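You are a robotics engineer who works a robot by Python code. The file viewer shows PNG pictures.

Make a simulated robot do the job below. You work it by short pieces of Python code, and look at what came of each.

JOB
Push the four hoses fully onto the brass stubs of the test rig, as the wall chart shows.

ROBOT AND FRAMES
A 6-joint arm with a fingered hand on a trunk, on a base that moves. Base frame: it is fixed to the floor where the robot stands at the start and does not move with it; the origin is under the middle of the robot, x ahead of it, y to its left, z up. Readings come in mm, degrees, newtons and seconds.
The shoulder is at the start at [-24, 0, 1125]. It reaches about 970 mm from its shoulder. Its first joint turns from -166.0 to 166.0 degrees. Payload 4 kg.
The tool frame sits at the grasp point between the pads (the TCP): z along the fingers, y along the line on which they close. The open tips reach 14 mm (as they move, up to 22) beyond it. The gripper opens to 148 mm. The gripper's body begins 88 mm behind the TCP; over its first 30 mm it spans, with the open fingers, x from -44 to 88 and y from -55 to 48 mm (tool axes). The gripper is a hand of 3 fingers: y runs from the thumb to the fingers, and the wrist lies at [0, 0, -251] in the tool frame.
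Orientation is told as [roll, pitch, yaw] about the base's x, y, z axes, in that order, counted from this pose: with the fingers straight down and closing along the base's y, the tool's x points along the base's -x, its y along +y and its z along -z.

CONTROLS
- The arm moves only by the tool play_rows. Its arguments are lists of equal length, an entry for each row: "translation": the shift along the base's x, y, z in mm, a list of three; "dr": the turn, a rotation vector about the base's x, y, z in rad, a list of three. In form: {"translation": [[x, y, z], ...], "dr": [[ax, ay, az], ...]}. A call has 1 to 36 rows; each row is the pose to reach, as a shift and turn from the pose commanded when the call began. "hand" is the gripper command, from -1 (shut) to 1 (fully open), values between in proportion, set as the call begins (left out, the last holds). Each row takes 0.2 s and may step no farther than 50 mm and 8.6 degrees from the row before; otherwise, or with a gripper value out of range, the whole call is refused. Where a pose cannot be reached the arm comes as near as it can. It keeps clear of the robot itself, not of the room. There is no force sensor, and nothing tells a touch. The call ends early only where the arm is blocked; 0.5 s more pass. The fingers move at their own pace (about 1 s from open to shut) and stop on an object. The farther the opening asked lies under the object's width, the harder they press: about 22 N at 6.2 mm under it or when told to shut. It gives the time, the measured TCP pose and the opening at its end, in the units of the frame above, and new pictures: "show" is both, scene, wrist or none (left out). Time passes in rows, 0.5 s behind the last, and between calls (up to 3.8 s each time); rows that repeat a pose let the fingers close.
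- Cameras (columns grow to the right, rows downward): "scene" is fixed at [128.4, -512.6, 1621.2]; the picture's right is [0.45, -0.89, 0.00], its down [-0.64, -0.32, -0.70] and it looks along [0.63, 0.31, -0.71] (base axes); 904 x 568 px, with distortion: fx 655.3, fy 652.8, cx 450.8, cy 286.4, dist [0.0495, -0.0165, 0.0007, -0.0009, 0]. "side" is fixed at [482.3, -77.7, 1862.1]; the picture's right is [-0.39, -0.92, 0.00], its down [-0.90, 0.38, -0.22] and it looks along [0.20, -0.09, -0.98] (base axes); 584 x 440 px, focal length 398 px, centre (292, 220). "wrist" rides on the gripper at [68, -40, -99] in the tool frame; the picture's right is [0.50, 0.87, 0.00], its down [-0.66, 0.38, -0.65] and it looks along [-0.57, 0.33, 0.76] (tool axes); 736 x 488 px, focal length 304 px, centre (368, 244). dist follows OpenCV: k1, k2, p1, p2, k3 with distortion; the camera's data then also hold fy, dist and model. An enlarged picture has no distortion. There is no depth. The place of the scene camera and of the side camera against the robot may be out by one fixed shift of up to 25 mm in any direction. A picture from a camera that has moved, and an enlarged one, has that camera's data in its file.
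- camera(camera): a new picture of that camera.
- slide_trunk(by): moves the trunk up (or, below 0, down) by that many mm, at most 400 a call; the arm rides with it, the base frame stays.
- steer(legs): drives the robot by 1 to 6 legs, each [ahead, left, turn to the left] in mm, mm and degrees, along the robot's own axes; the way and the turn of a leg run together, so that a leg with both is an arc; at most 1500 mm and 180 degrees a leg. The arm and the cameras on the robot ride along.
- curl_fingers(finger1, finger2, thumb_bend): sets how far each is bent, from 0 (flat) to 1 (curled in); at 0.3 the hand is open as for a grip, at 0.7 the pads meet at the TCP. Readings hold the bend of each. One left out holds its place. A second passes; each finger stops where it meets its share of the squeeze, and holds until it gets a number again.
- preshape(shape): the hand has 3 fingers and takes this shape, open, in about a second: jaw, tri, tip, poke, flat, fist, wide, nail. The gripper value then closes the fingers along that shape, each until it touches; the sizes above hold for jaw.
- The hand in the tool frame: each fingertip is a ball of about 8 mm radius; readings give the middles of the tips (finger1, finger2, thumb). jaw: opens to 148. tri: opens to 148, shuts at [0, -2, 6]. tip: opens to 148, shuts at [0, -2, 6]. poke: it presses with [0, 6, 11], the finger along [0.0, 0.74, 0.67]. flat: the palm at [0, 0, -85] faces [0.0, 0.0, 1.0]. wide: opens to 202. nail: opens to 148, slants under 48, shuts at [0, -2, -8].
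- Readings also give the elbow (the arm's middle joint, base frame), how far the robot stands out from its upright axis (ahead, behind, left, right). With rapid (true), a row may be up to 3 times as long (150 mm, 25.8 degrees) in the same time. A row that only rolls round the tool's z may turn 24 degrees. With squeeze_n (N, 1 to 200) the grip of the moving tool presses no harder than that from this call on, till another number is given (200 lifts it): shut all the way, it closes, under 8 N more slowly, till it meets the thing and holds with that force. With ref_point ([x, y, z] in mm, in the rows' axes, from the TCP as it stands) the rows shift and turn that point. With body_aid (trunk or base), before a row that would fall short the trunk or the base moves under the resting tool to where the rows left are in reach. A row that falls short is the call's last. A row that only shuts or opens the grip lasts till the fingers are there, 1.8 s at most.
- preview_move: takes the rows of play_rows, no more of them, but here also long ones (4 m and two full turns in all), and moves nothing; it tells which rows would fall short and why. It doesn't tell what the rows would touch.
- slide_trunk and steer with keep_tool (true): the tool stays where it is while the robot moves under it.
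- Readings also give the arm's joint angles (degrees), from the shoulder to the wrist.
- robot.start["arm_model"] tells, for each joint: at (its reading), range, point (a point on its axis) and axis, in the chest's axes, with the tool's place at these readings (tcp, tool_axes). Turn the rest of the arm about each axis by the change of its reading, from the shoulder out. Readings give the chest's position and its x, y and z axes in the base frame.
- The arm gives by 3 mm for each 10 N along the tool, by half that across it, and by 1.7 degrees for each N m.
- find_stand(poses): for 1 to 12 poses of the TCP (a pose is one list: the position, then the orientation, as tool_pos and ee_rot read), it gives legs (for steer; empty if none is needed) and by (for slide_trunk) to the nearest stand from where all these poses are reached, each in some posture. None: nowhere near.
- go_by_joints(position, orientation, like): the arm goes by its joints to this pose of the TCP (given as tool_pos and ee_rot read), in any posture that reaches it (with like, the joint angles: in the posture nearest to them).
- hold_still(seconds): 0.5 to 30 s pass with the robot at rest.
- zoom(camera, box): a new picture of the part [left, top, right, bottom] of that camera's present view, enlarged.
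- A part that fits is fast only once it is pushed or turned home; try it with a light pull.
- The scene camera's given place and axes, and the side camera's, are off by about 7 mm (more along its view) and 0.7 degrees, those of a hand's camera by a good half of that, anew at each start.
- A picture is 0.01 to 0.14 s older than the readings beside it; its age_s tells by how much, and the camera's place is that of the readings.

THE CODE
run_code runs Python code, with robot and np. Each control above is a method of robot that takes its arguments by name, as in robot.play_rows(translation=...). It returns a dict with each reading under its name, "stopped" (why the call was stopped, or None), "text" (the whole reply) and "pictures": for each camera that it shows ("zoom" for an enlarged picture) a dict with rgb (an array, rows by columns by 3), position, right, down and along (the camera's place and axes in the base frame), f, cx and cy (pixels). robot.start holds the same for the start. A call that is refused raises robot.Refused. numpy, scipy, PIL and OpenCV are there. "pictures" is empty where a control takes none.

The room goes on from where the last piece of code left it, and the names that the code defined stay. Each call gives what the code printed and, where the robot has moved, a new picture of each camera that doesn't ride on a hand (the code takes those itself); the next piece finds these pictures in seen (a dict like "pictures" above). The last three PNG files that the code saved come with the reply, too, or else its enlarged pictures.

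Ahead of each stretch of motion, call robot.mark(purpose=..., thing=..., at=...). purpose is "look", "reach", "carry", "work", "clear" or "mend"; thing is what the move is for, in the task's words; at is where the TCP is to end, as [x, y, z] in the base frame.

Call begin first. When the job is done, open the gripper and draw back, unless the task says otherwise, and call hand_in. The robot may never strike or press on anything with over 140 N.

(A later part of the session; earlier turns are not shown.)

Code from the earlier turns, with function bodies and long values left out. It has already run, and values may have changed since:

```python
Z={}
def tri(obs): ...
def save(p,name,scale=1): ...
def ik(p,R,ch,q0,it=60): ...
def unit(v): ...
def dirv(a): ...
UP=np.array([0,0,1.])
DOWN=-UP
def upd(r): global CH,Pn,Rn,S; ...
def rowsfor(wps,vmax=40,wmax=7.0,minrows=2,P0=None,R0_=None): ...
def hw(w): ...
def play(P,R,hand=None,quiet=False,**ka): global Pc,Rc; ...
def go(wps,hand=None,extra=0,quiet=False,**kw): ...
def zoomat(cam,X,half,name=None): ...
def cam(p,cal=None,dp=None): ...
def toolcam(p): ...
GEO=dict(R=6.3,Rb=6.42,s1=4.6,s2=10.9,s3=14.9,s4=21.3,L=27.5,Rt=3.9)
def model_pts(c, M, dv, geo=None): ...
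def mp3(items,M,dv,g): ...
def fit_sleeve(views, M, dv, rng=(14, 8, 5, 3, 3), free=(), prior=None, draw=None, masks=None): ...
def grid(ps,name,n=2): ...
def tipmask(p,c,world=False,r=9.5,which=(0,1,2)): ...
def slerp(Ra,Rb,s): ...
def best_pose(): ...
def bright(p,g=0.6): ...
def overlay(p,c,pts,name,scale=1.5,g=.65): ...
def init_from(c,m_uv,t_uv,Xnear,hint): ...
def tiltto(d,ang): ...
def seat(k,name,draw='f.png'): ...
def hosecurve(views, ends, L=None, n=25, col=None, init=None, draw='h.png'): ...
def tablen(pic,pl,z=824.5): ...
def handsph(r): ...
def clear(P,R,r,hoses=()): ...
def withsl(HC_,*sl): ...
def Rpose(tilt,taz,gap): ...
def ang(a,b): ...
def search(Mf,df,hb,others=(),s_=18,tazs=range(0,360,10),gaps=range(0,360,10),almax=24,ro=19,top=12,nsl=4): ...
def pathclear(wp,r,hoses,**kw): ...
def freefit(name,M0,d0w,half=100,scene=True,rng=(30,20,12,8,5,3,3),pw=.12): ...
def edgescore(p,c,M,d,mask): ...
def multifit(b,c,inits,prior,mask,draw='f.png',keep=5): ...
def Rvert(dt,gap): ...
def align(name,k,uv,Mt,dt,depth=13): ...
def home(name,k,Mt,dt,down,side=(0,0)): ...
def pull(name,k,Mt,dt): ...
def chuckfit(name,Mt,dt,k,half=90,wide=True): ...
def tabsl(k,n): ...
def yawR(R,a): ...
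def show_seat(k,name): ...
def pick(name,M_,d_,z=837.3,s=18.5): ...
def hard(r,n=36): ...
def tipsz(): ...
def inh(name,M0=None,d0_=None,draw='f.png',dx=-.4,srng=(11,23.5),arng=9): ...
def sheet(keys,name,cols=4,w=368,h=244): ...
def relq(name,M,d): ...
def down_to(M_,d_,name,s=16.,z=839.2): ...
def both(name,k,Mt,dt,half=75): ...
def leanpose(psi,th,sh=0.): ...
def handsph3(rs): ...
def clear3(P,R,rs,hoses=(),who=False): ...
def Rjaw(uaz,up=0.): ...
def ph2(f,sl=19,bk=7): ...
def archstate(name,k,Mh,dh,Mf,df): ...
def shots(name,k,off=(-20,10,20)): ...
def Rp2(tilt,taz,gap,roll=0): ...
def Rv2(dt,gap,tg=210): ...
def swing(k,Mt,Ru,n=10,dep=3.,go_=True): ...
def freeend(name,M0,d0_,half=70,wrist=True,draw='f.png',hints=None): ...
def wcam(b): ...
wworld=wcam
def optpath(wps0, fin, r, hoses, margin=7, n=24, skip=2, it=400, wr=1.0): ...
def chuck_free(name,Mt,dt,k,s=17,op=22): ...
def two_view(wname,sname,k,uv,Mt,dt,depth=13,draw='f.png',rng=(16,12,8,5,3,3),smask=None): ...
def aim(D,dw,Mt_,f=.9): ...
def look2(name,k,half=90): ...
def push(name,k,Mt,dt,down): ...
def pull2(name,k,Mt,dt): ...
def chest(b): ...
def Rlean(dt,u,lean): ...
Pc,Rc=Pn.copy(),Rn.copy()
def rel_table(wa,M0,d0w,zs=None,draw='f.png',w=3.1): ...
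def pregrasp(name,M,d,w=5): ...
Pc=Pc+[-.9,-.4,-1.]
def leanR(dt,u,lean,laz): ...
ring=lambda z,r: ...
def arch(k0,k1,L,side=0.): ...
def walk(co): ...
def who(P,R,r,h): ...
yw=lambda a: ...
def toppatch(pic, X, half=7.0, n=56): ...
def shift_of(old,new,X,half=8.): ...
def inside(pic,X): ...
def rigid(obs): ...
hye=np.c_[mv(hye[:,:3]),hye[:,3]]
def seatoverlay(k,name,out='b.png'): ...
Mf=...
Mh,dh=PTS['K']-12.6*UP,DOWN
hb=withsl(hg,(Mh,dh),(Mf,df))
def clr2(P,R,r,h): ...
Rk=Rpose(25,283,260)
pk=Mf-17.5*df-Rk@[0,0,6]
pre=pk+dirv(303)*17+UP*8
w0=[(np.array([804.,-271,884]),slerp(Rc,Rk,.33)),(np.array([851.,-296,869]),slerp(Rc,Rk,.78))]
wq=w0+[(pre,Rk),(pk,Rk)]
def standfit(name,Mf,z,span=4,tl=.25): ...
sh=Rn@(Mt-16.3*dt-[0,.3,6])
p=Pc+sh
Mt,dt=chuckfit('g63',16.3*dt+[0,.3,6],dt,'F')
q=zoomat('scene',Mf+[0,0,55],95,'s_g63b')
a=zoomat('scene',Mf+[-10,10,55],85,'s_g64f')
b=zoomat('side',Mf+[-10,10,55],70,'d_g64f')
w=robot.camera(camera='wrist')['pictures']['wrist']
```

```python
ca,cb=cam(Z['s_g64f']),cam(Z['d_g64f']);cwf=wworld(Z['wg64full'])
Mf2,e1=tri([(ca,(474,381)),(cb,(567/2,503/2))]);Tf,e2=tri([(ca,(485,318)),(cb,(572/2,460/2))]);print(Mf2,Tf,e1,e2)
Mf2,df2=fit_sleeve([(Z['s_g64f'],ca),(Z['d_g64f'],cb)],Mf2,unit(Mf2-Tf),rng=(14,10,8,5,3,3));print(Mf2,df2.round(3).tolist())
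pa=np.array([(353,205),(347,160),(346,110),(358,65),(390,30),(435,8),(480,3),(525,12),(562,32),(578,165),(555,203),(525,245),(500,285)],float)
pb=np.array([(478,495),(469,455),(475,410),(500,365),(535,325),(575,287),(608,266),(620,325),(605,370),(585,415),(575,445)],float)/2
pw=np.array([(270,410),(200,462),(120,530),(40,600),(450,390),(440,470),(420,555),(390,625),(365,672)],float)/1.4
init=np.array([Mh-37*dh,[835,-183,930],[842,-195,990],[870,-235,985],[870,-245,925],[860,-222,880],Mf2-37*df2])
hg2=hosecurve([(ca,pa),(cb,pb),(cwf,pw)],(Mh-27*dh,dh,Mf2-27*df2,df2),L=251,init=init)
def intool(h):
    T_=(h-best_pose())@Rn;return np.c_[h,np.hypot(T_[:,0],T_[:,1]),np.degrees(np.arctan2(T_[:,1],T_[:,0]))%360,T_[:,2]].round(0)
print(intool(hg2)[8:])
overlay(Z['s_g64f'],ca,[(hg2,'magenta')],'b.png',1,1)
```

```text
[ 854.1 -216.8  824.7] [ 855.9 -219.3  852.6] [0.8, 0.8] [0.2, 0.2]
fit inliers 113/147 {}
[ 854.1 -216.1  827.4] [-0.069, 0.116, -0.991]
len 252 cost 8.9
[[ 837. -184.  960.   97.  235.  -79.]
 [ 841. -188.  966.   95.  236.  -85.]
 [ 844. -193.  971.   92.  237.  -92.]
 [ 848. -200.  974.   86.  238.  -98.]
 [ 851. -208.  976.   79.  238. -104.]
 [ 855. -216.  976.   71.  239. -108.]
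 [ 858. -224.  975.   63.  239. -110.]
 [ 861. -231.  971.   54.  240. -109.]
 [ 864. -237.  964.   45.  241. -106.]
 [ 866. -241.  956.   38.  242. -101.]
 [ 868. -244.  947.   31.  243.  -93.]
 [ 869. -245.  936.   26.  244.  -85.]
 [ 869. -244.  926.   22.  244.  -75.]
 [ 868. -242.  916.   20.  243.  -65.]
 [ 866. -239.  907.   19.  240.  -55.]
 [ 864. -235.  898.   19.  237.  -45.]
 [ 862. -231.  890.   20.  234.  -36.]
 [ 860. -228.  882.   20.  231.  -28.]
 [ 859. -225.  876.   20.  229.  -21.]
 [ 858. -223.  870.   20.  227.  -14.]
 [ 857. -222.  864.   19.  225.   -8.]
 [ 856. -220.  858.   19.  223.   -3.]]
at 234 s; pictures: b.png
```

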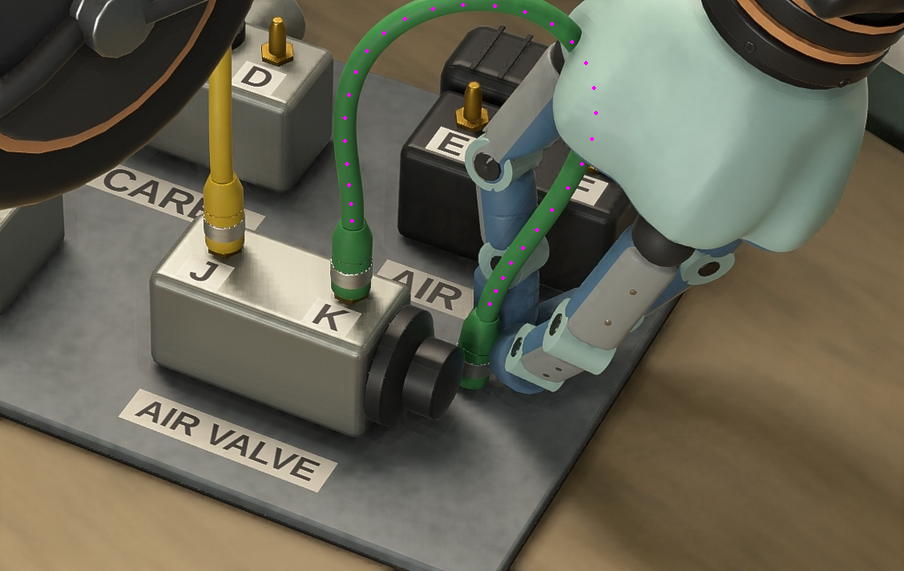

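```python
hb=withsl(hg2,(Mh,dh),(Mf2,df2));tc=lambda X,R:np.array(X,float)-R@[0,0,6]
hz=lambda h,z:np.array([np.interp(z,h[::-1][:11,2],h[::-1][:11,i]) for i in range(3)])
X1=hz(hg2,873);print(X1)
wq=[(tc([869,-233,856],Rc),Rc),(tc(X1+dirv(320)*13-2*UP,Rc),Rc),(tc(X1+dirv(320)*-1,Rc)+UP,Rc)]
P_,R_=rowsfor(wq,P0=Pc,R0_=Rc,vmax=10);print(len(P_));print([np.round([clear(p_,Rc,18)[0],*clr2(p_,Rc,18,hb)[:2]],0).tolist() for p_ in P_])
robot.mark(purpose='mend',thing='green hose, loose end beside the valve knob',at=wq[-1][0].tolist())
go(wq,vmax=10,hand=hw(20),squeeze_n=14)
a=zoomat('scene',Mf+[-10,10,45],70,'s_g65f');save(a,'a.png')
b=zoomat('side',Mf+[-10,10,45],60,'d_g65f');save(b,'b.png',1.5)
w=zoomat('wrist',Pn+Rn@[0,0,14],90,'wg65');save(bright(w,.8),'c.png')
```

```text
[ 858.4 -224.4  873. ]
6
[[5.0, 2.0, -7.0], [8.0, 5.0, -3.0], [8.0, 4.0, 2.0], [8.0, 3.0, 4.0], [5.0, 4.0, 1.0], [4.0, 1.0, -1.0]]
t 235.8 stop None pos [858.5, -224.9, 878.9] rot [-22.9, -10.2, 170.0] w 20.8 bend [0.65, 0.64, 0.64] 
 tips [[15.0, 9.1, 6.1], [-16.4, 8.9, 6.8], [0.0, -18.0, 6.4]] q [3.9, 60.4, 0.0, 49.4, 20.8, 78.6, 71.9] base [271.7, -72.0, -19.1]
 meas-cmd [ 0.3  1.3 -0.5] [-0.  -0.1 -0. ] fk-cmd [-0.8  0.1 -2.2]
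at 236 s; pictures: scene, side, a.png, b.png, c.png
```

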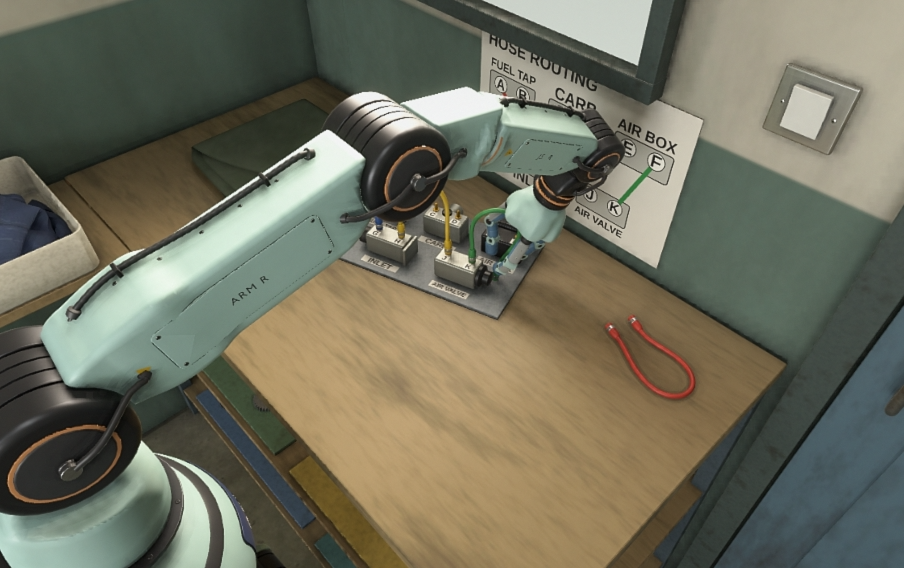

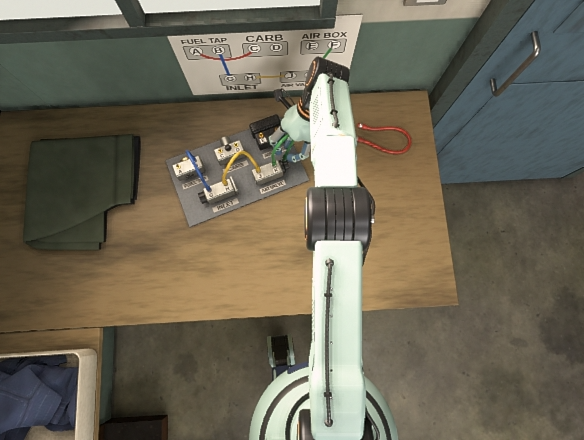

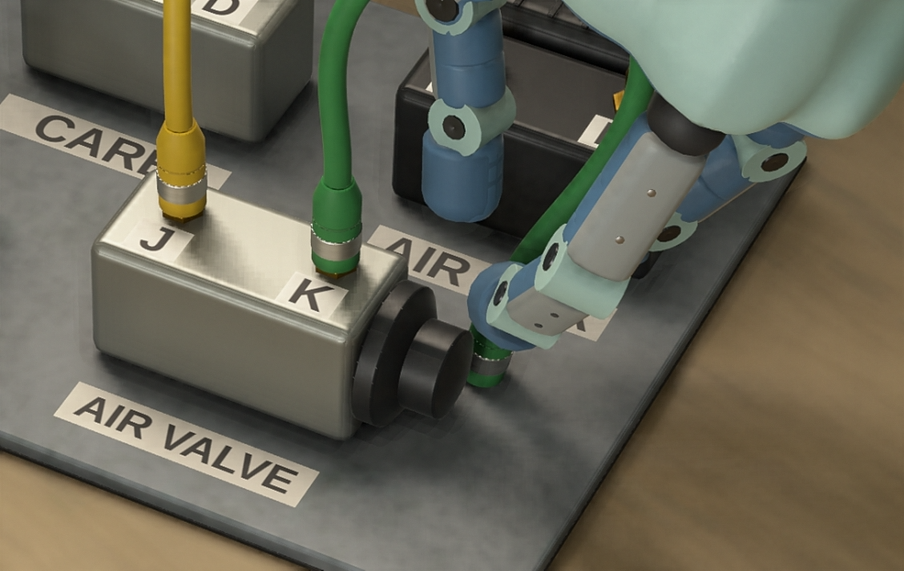

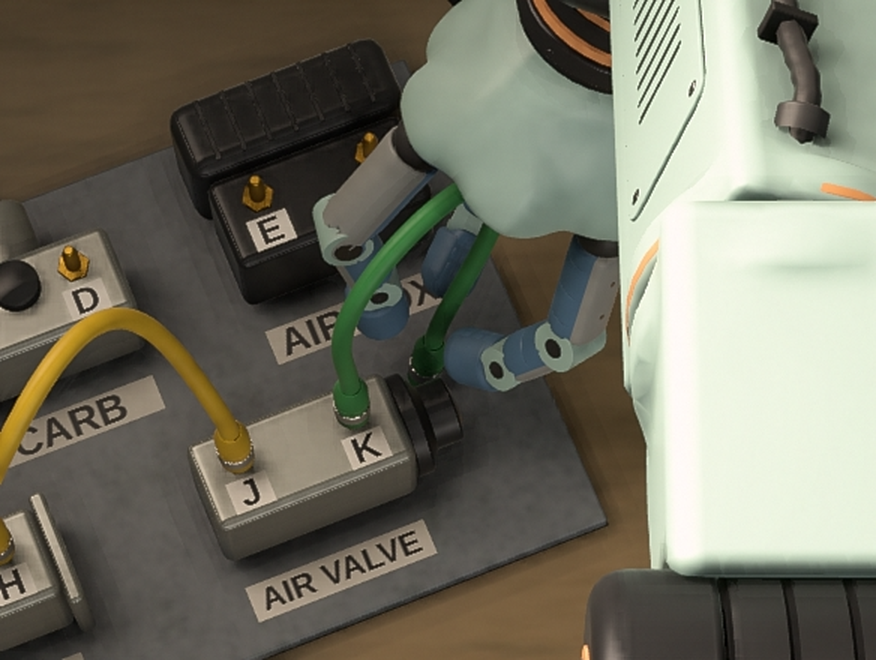

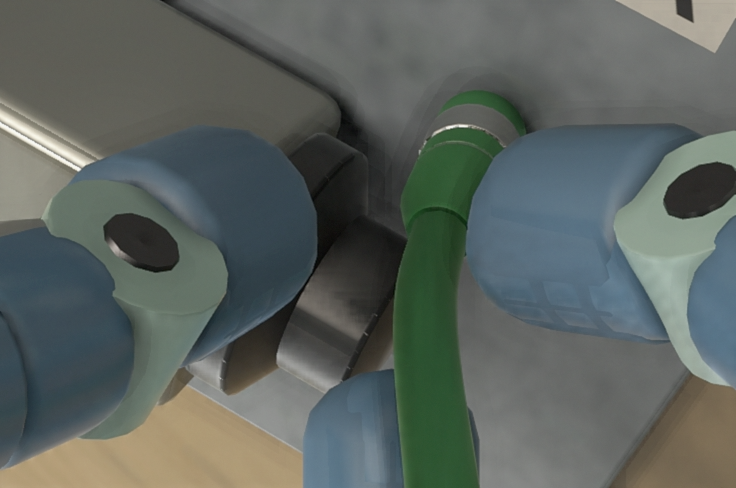

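```python
p=Pc.copy();d1=np.array([11.,-21,0])
Ps=[p+[.5,-1.5,0],p+[1,-2.5,0]]+[p+d1*f+UP*z for f,z in((.3,0),(.6,-1),(.88,-3),(1,-5))]
print([np.round(clear(x,Rc,13)[0]) for x in Ps])
play(Ps,[Rc]*len(Ps),hand=hw(9.5),squeeze_n=4)
a=zoomat('scene',Mf+[-10,10,45],70,'s_g66f');save(a,'a.png')
b=zoomat('side',Mf+[-10,10,45],60,'d_g66f');save(b,'b.png',1.5)
w=zoomat('wrist',Pn+Rn@[0,0,14],90,'wg66');save(bright(w,.8),'c.png')
```

```text
[np.float64(4.0), np.float64(4.0), np.float64(7.0), np.float64(12.0), np.float64(14.0), np.float64(12.0)]
t 237.4 stop None pos [868.1, -246.9, 872.1] rot [-22.7, -10.4, 170.0] w 10.2 bend [0.67, 0.67, 0.67] 
 tips [[11.2, 6.8, 5.7], [-10.7, 6.9, 5.3], [-0.1, -13.2, 6.4]] q [5.2, 66.1, 0.0, 38.3, 20.3, 84.2, 72.8] base [271.7, -72.0, -19.1]
 meas-cmd [-1.1  0.3 -2.3] [-0.2  0.1  0. ] fk-cmd [-1.2 -0.8 -2.3]
at 237 s; pictures: scene, side, a.png, b.png, c.png
```

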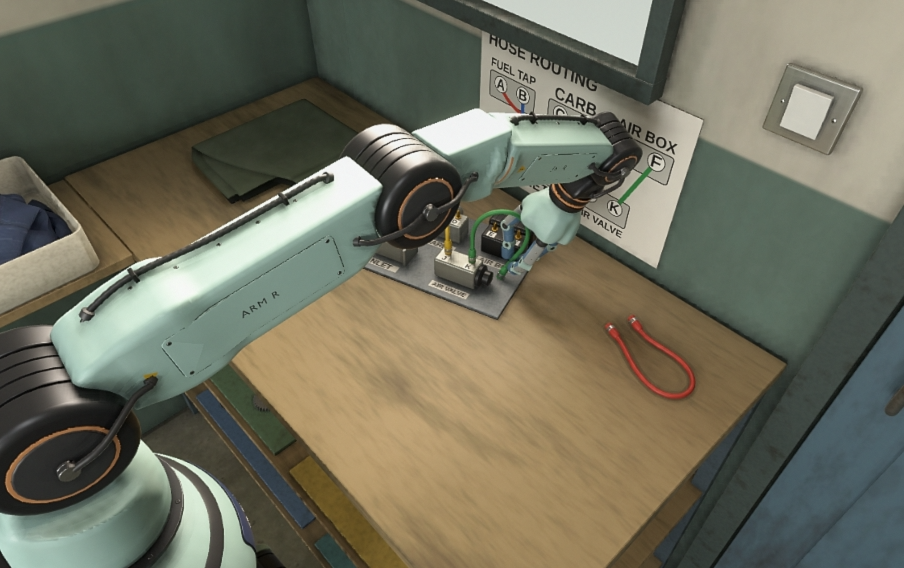

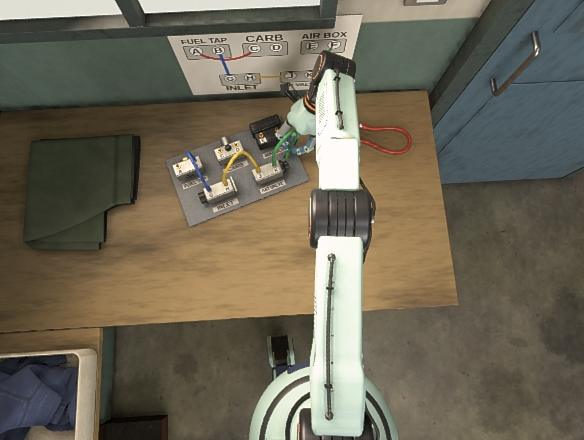

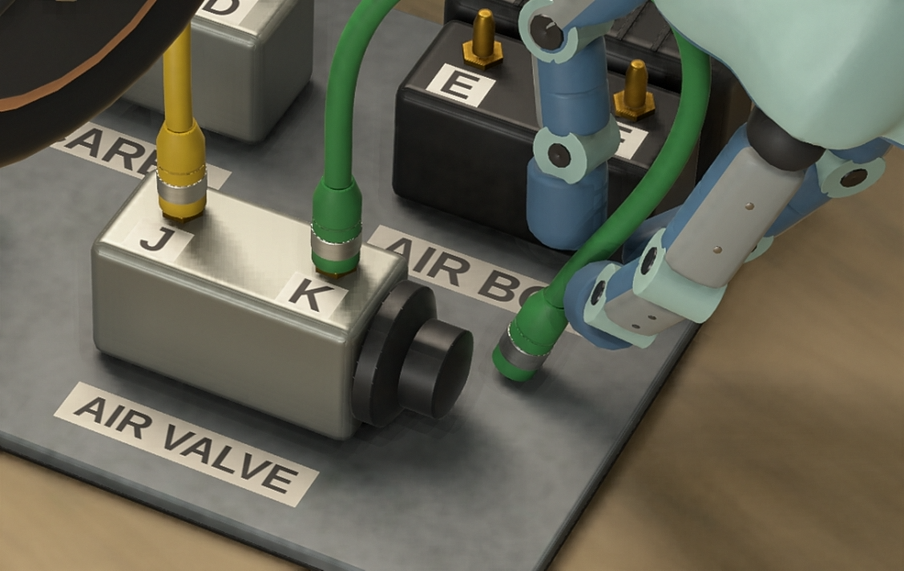

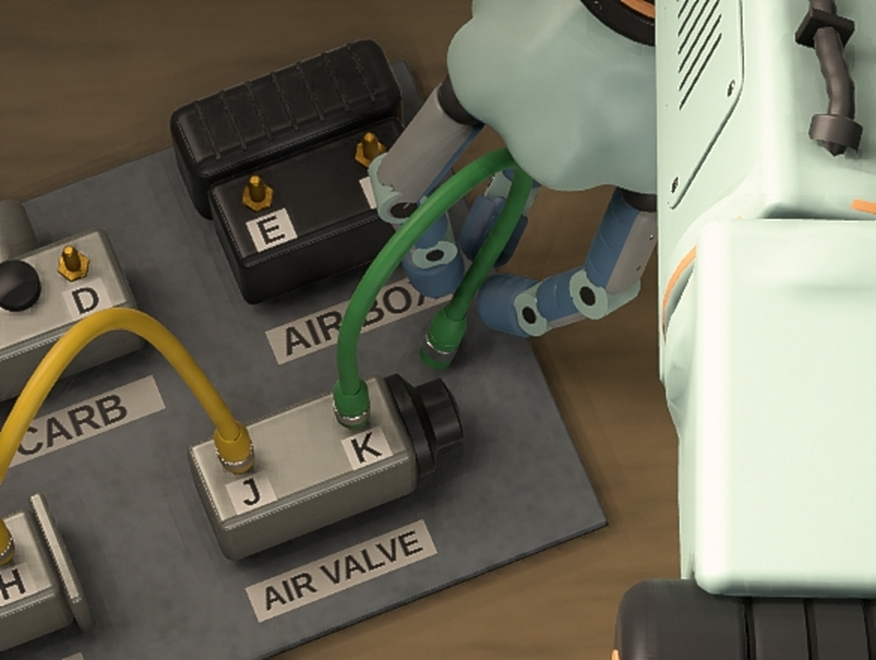

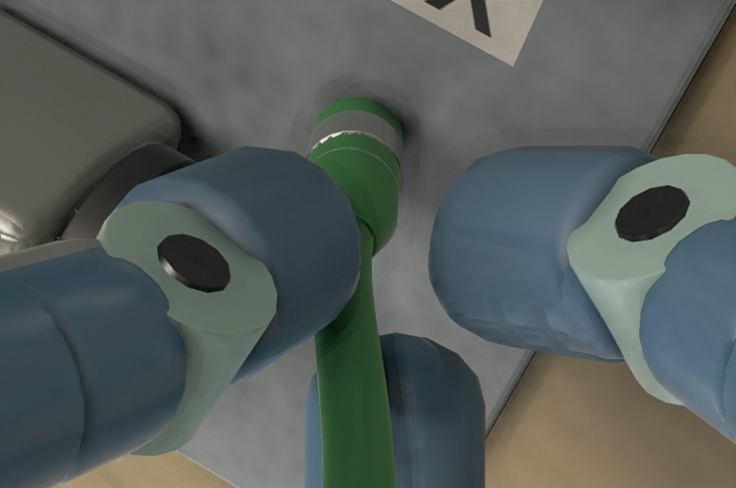

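```python
ca,cb=cam(Z['s_g66f']),cam(Z['d_g66f']);w=Z['wg66'];cw=wworld(w);ct=toolcam(w)
Mf2,e1=tri([(ca,(513,366)),(cb,(435/1.5,358/1.5))]);Tf,e2=tri([(ca,(555,295)),(cb,(455/1.5,314/1.5))]);print(Mf2,Tf,e1,e2)
Mf2,df2=fit_sleeve([(Z['s_g66f'],ca),(Z['d_g66f'],cb)],Mf2,unit(Mf2-Tf),rng=(14,10,8,5,3,3));print(Mf2,df2.round(3).tolist(),'tilt',ang(df2,DOWN),'alpha',ang(df2,Rn[:,2]))
M3,d3=fit_sleeve([(bright(w),cw),(Z['s_g66f'],ca)],Mf2,df2,rng=(14,10,8,5,3,3),masks=[tipmask(w,ct,which=(0,2)),None],draw='f.png');print(M3,d3.round(3).tolist())
for nm,obs in(('a',[(ca,(590,250)),(cb,(472/1.5,285/1.5))]),):
    X,e=tri(obs);print(X,e,Rn.T@(X-best_pose()))
for s_ in(27,35,42,48):print(s_,Rn.T@(M3-s_*d3-best_pose()))
overlay(w,cw,[(M3-np.outer(np.arange(27,70,4.),d3),'magenta'),(best_pose()+np.array(S['fingertips'])@Rn.T,'cyan')],'c.png',1.2,.8)
```

```text
[ 858.6 -223.3  826.3] [ 861.1 -232.5  854.1] [0.2, 0.2] [0.1, 0.1]
fit inliers 147/171 {}
[ 858.9 -223.5  827.6] [-0.108, 0.345, -0.932] tilt 21.201648395632855 alpha 3.9720088184661146
fit inliers 88/117 {}
[ 858.5 -223.8  828.1] [-0.1, 0.342, -0.934]
[ 862.5 -239.9  871.7] [0.6, 0.6] [-6.7 -5.3  4. ]
27 [-5.8 -4.2 23.6]
35 [-5.9 -4.8 15.6]
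42 [-6.  -5.3  8.6]
48 [-6.1 -5.7  2.7]
at 237 s; pictures: f.png, c.png
```

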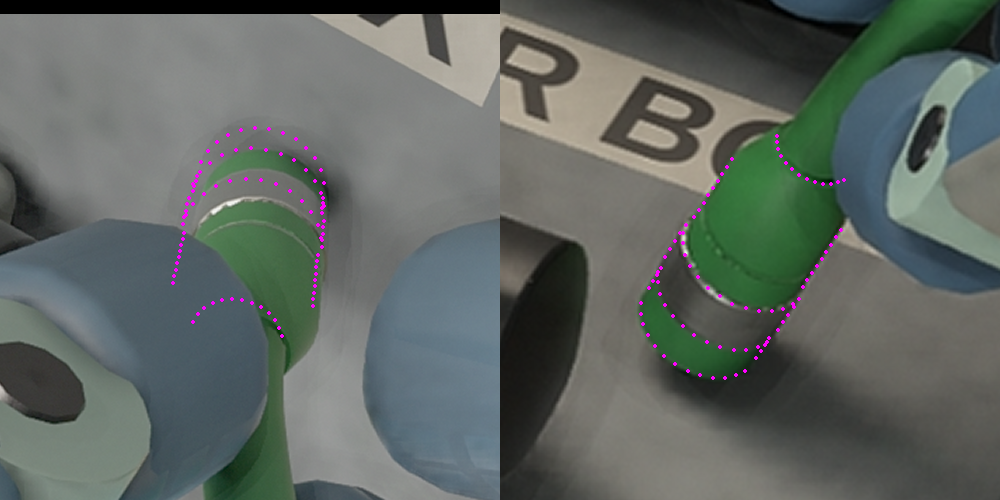

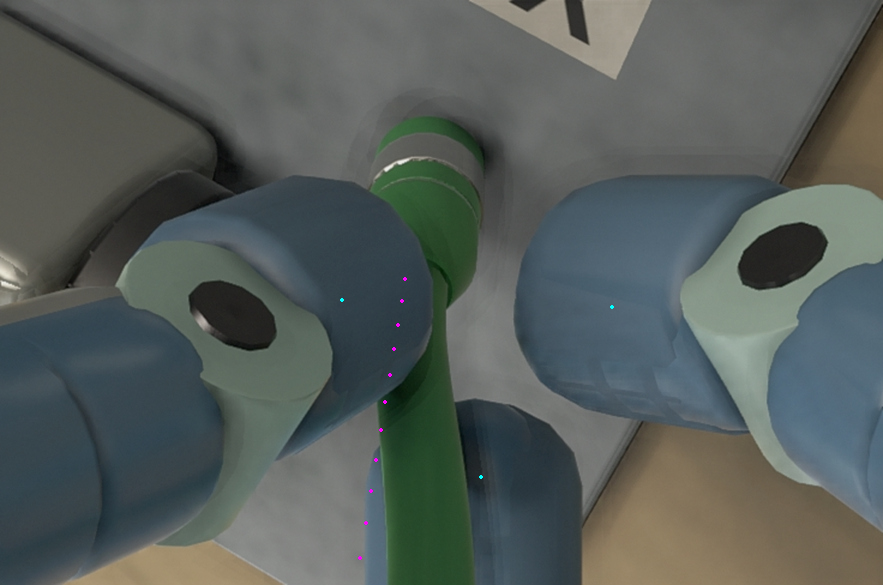

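```python
sh=Rn@np.array([-6.3,-4.8,0]);dn=Rn@np.array([0,0,10.])
play([Pc+sh*.5,Pc+sh*.9+dn*.3,Pc+sh+dn*.75,Pc+sh+dn],[Rc]*4)
def sfit(name,M0,d0_,ctr=None):
    a=zoomat('scene',M0+[0,0,25],55,'s_'+name+'f');b=zoomat('side',M0+[0,0,25],55,'d_'+name+'f');w=zoomat('wrist',Pn+Rn@[0,0,18],90,'w'+name)
    c=toolcam(w);P=best_pose()
    inits=[(Rn.T@(M0+[dx,dy,0]-P),Rn.T@unit(d0_+[ax_,ay_,0])) for dx in np.arange(-3,3.1,1.) for dy in np.arange(-3,3.1,1.) for ax_ in np.arange(-.16,.17,.08) for ay_ in np.arange(-.32,.17,.08)]
    M,d=multifit(w,c,inits,lambda M,d:[((P+Rn@M)[2]-M0[2])/.6],tipmask(w,c,which=(0,2)))
    print('tool',M,d.round(3).tolist(),'alpha %.1f'%ang(d,[0,0,1]),'world',P+Rn@M,(Rn@d).round(3).tolist(),'at tips',M-d*(M[2]-6)/d[2],'s %.1f'%((M[2]-6)/d[2]))
    Mw=P+Rn@M;dw=Rn@d;ca=cam(a);overlay(a,ca,[(mp3(model_pts(ca,Mw,dw),Mw,dw,GEO)[0],'magenta')],'b.png',1,1);save(bright(w,.8),'a.png');return M,d
Mt,dt=sfit('g67',Mf2,df2)
```

```text
t 238.7 stop None pos [862.9, -238.0, 865.1] rot [-22.8, -10.3, 169.9] w 10.2 bend [0.67, 0.67, 0.67] 
 tips [[11.2, 6.8, 5.7], [-10.7, 6.9, 5.3], [-0.1, -13.2, 6.4]] q [4.6, 63.9, 0.0, 44.1, 20.6, 80.6, 72.0] base [271.7, -72.0, -19.1]
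 meas-cmd [-0.4 -0.3 -3.2] [-0.1 -0.  -0.1] fk-cmd [-0.8  0.3 -2.9]
scores [524, 512, 468, 359, 348]
fit inliers 42/53 {}
tool [ 1.6  6.3 38.7] [0.216, 0.286, 0.934] alpha 21.0 world [ 859.1 -227.7  827.5] [0.056, 0.09, -0.994] at tips [-6.  -3.8  6. ] s 35.1
at 239 s; pictures: scene, side, f.png, b.png, a.png
```

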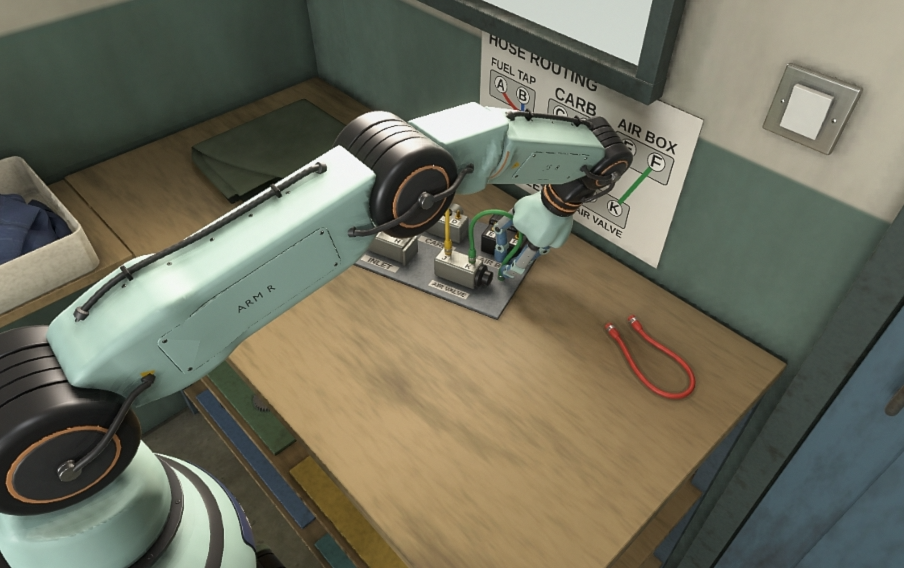

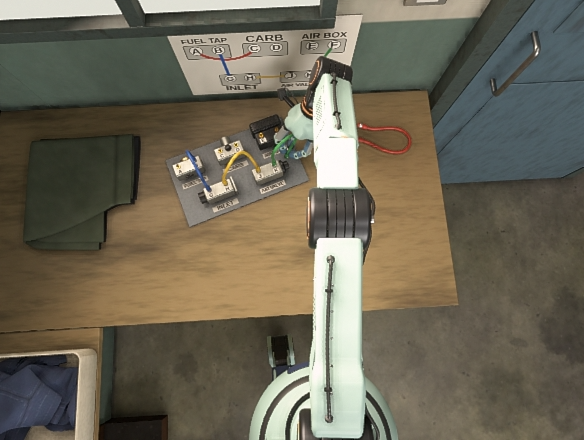

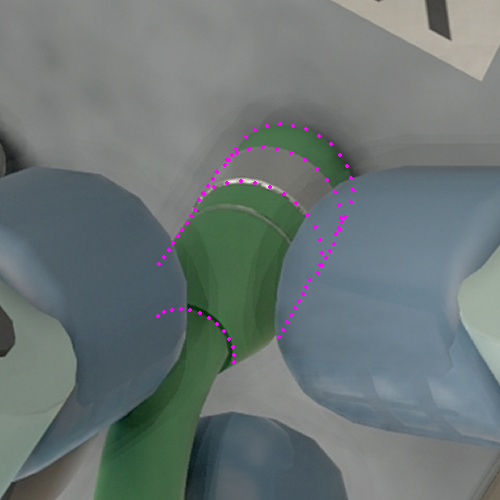

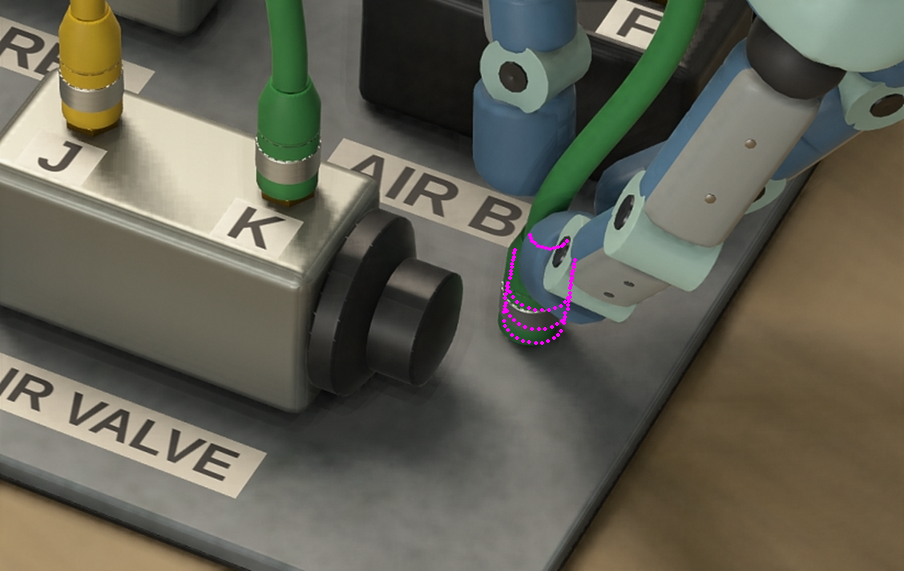

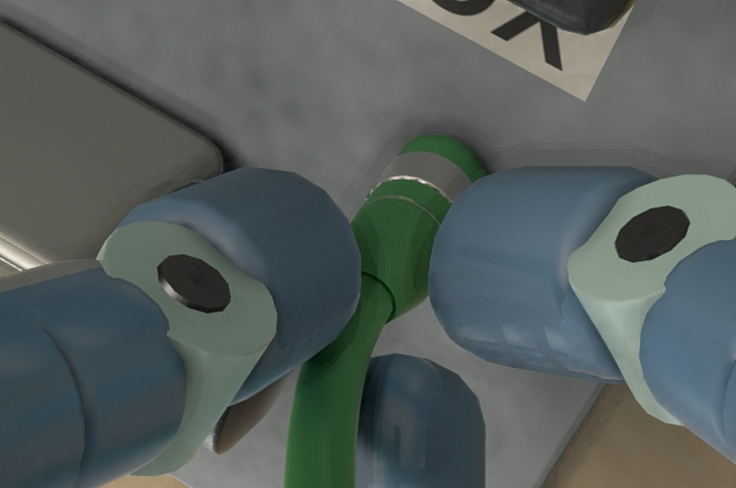

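```python
Rk=Rpose(29,284,265);err=best_pose()-Pc;print(err)
pts=[([860,-231.5,858.5],.35),([858.6,-228.6,855.5],.7),([858.3,-227.8,851],.92),([858.3,-227.5,846],1),([858.3,-227.4,843.4],1),([858.3,-227.4,843.4],1)]
Rs=[slerp(Rc,Rk,f) for _,f in pts];Ps=[tc(X,R)-err for (X,_),R in zip(pts,Rs)]
print([who(p_+err,R,15,hye)[:22] for p_,R in zip(Ps,Rs)]);q,e=ik(Ps[-1],Rk,CH,np.array(S['joint angles']));print(q,e)
play(Ps,Rs,hand=hw(13.6),squeeze_n=6)
Mt,dt=sfit('g68',np.array([858.7,-226.8,826.9]),unit([.03,.1,-1]))
```

```text
[-0.6  0.  -3. ]
['box 5.1 sph 10 box 11 ', 'box 2.6 sph 10 box 11 ', 'box 2.0 sph 10 box 11 ', 'box 1.7 sph 10 box 11 ', 'box 1.6 sph 10 box 11 ', 'box 1.6 sph 10 box 11 ']
[ 5.1 67.8  0.  39.7 23.2 84.4 67. ] 0.021912817171059574
t 240.3 stop None pos [858.4, -230.5, 851.6] rot [-27.5, -10.1, 175.0] w 13.2 bend [0.66, 0.66, 0.66] 
 tips [[13.3, 7.9, 4.8], [-12.7, 8.7, 6.1], [-0.9, -15.5, 6.2]] q [5.3, 67.6, 0.0, 40.3, 23.4, 84.1, 66.6] base [271.7, -72.0, -19.1]
 meas-cmd [-1.2 -0.3 -0.1] [ 0.2 -0.1 -0. ] fk-cmd [-1.2 -1.2 -0.9]
scores [656, 651, 573, 546, 436]
fit inliers 46/56 {}
tool [ 2.7  7.9 23.8] [0.027, 0.487, 0.873] alpha 29.2 world [ 857.1 -226.8  826.3] [-0.15, -0.016, -0.989] at tips [ 2.2 -2.1  6. ] s 20.4
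at 240 s; pictures: scene, side, f.png, b.png, a.png
```

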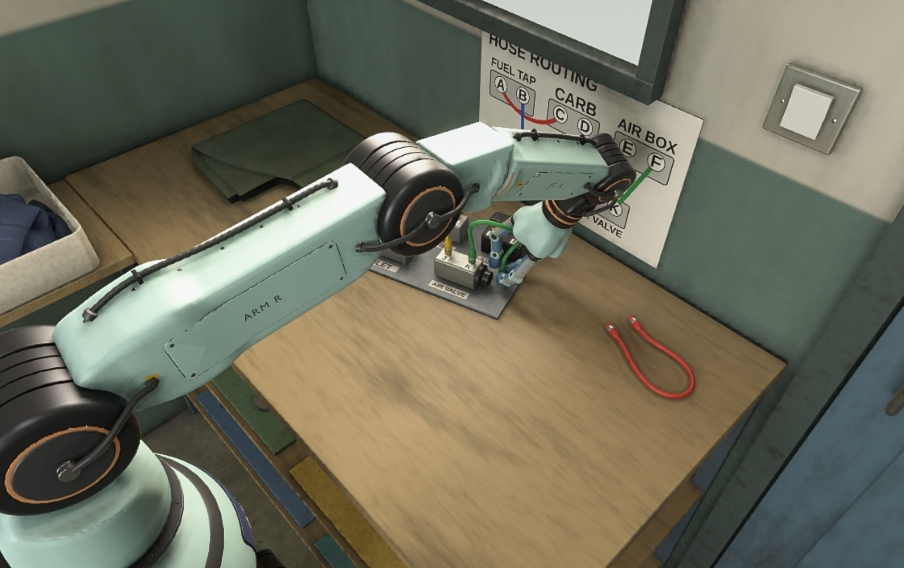

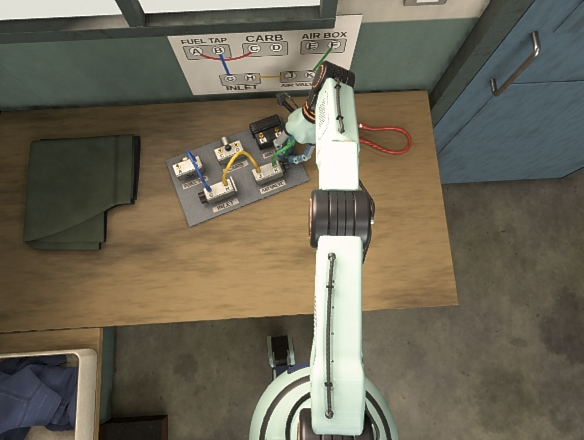

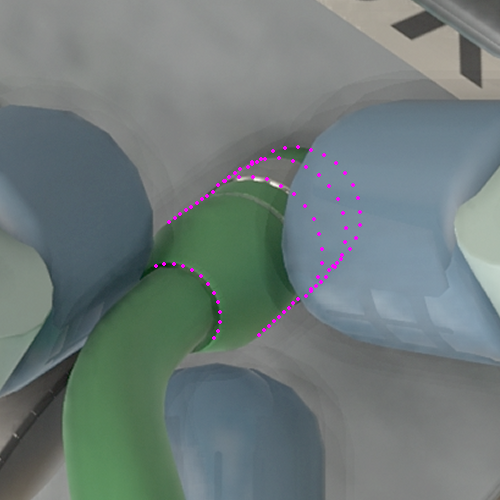

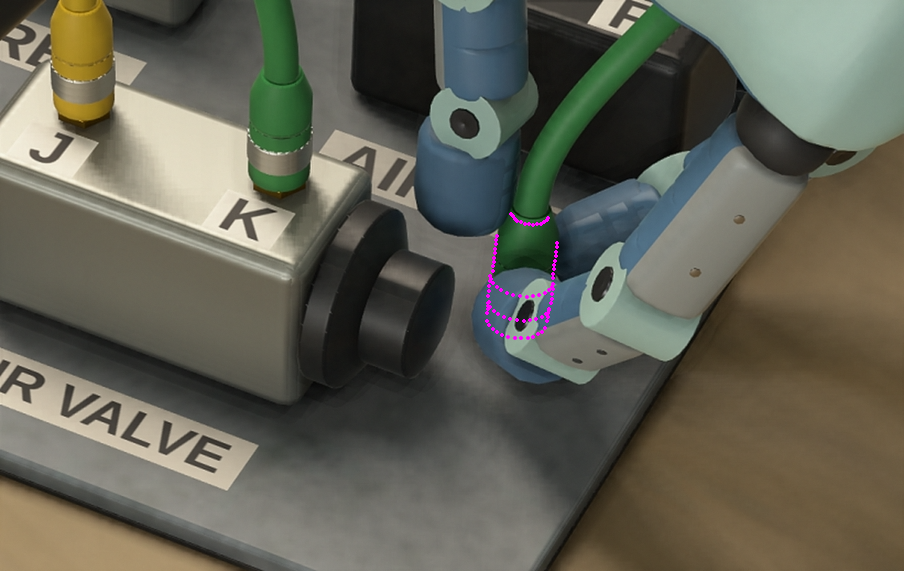

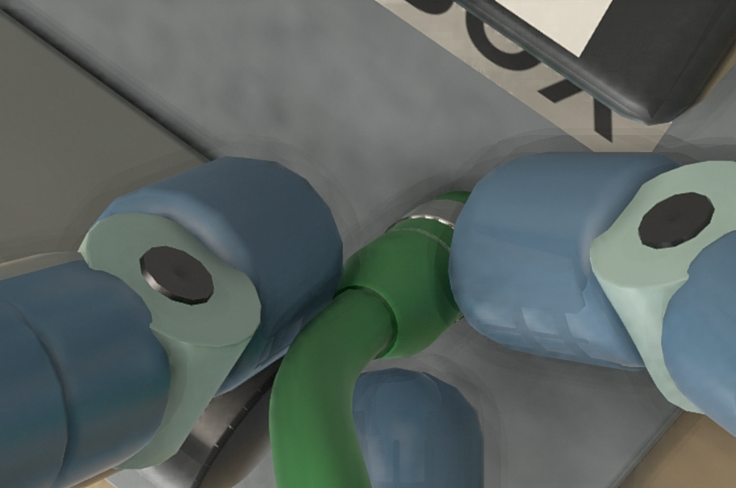

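```python
Rk=Rpose(25.5,285,265);err=best_pose()-Pc
Xs=best_pose()+Rn@(Mt-16.3*dt);print(Xs,err);p=tc(Xs,Rk)-err;print(who(p+err,Rk,14,hye))
play([(Pc+p)/2,p],[slerp(Rc,Rk,.5),Rk],quiet=True)
play([p]*2,[Rk]*2,hand=-1,squeeze_n=14)
Mt,dt=chuckfit('g69',16.3*dt+[0,.3,6],unit([.03,.38,.92]),'F')
q=zoomat('scene',Mf+[0,0,55],95,'s_g69b');save(q,'b.png')
```

```text
[ 859.5 -226.6  842.5] [-1.2 -0.7 -0.5]
box 0.6 sph 10 box 11 | hose 58.9 sph 22 [ 835. -138.  872.]
t 242.0 stop None pos [860.8, -228.4, 849.4] rot [-24.0, -9.5, 175.3] w 10.8 bend [0.66, 0.7, 0.66] 
 tips [[13.6, 7.8, 5.6], [-6.6, 3.2, 6.3], [0.0, -13.5, 6.1]] q [4.1, 66.0, 0.0, 43.0, 20.6, 80.8, 67.0] base [271.6, -72.0, -19.1]
 meas-cmd [-0.6 -0.1  1. ] [0.1 0.2 0.3] fk-cmd [-1.2 -2.1 -0.7]
scores [728, 703, 695, 651, 614]
fit inliers 53/73 {}
M [ 0.5  4.2 16.6] d [-0.298, 0.422, 0.856] world dir [-0.452, -0.0, -0.892] s 12.3 mouth-stub [-65.8  -0.3 -49.4]
at 242 s; pictures: scene, side, f.png, a.png, b.png
```

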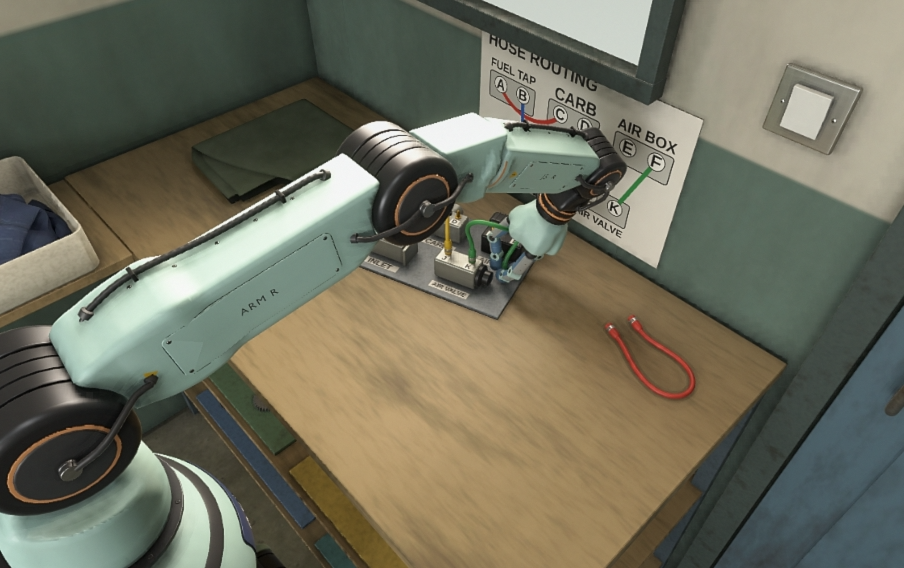

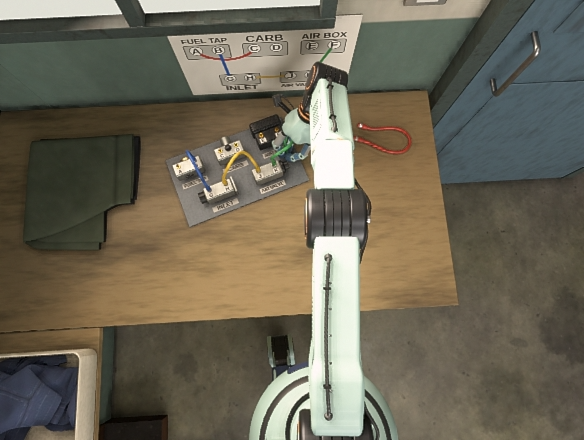

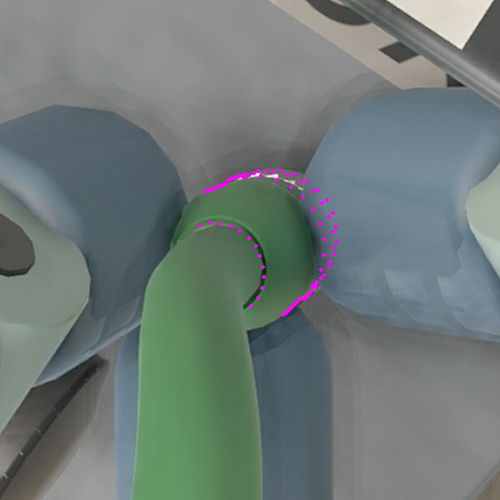

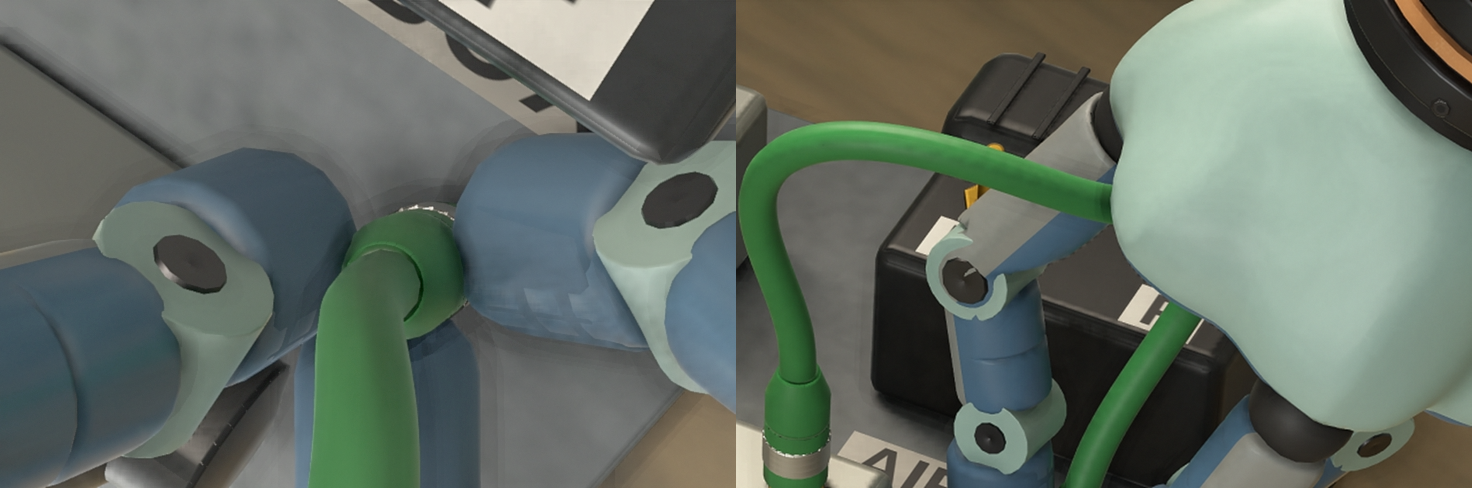

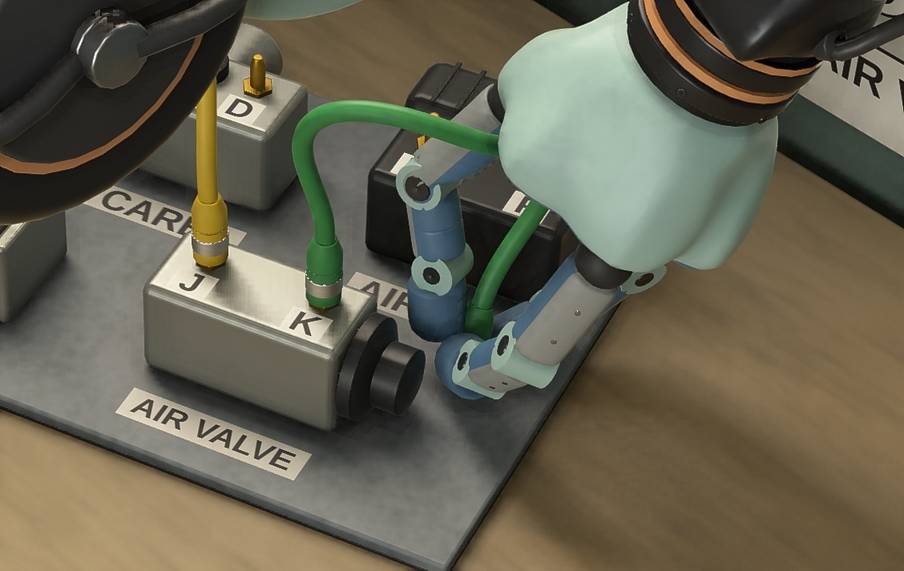

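```python
a=zoomat('scene',np.array([858,-226,850.]),35,'s_g69z');b=zoomat('side',np.array([850,-220,880.]),55,'d_g69z');w=Z['wg69'];ct=toolcam(w);cw=wworld(w);ca=cam(a);P=best_pose()
save(a,'a.png');save(b,'c.png',2)
pm=np.array(S['fingertips']).mean(0)
inits=[(pm+[ox,oy,0]+s_*unit([ax_,ay_,1]),unit([ax_,ay_,1])) for ox in(-1,0,1,2) for oy in(-1,0,1) for ax_ in np.arange(-.4,.1,.07) for ay_ in np.arange(.2,.65,.07) for s_ in np.arange(12,22,1.5)]
M,d=multifit(w,ct,inits,lambda M,d:[((P+Rn@M)[2]-827.8)/.7],tipmask(w,ct,which=(0,2)))
print(M,d.round(3).tolist(),'alpha',ang(d,[0,0,1]),P+Rn@M,(Rn@d).round(3).tolist(),'s',(M[2]-6)/d[2],M-d*(M[2]-6)/d[2])
Mw=P+Rn@M;dw=Rn@d;overlay(a,ca,[(mp3(model_pts(ca,Mw,dw),Mw,dw,GEO)[0],'magenta')],'a.png',1,1)
```

```text
scores [732, 705, 689, 679, 645]
fit inliers 55/71 {}
[ 0.3  3.8 15.7] [-0.334, 0.418, 0.845] alpha 32.341066669665054 [ 858.4 -226.3  832.8] [-0.486, 0.002, -0.874] s 11.49679056098048 [ 4.1 -1.   6. ]
at 242 s; pictures: c.png, f.png, a.png
```

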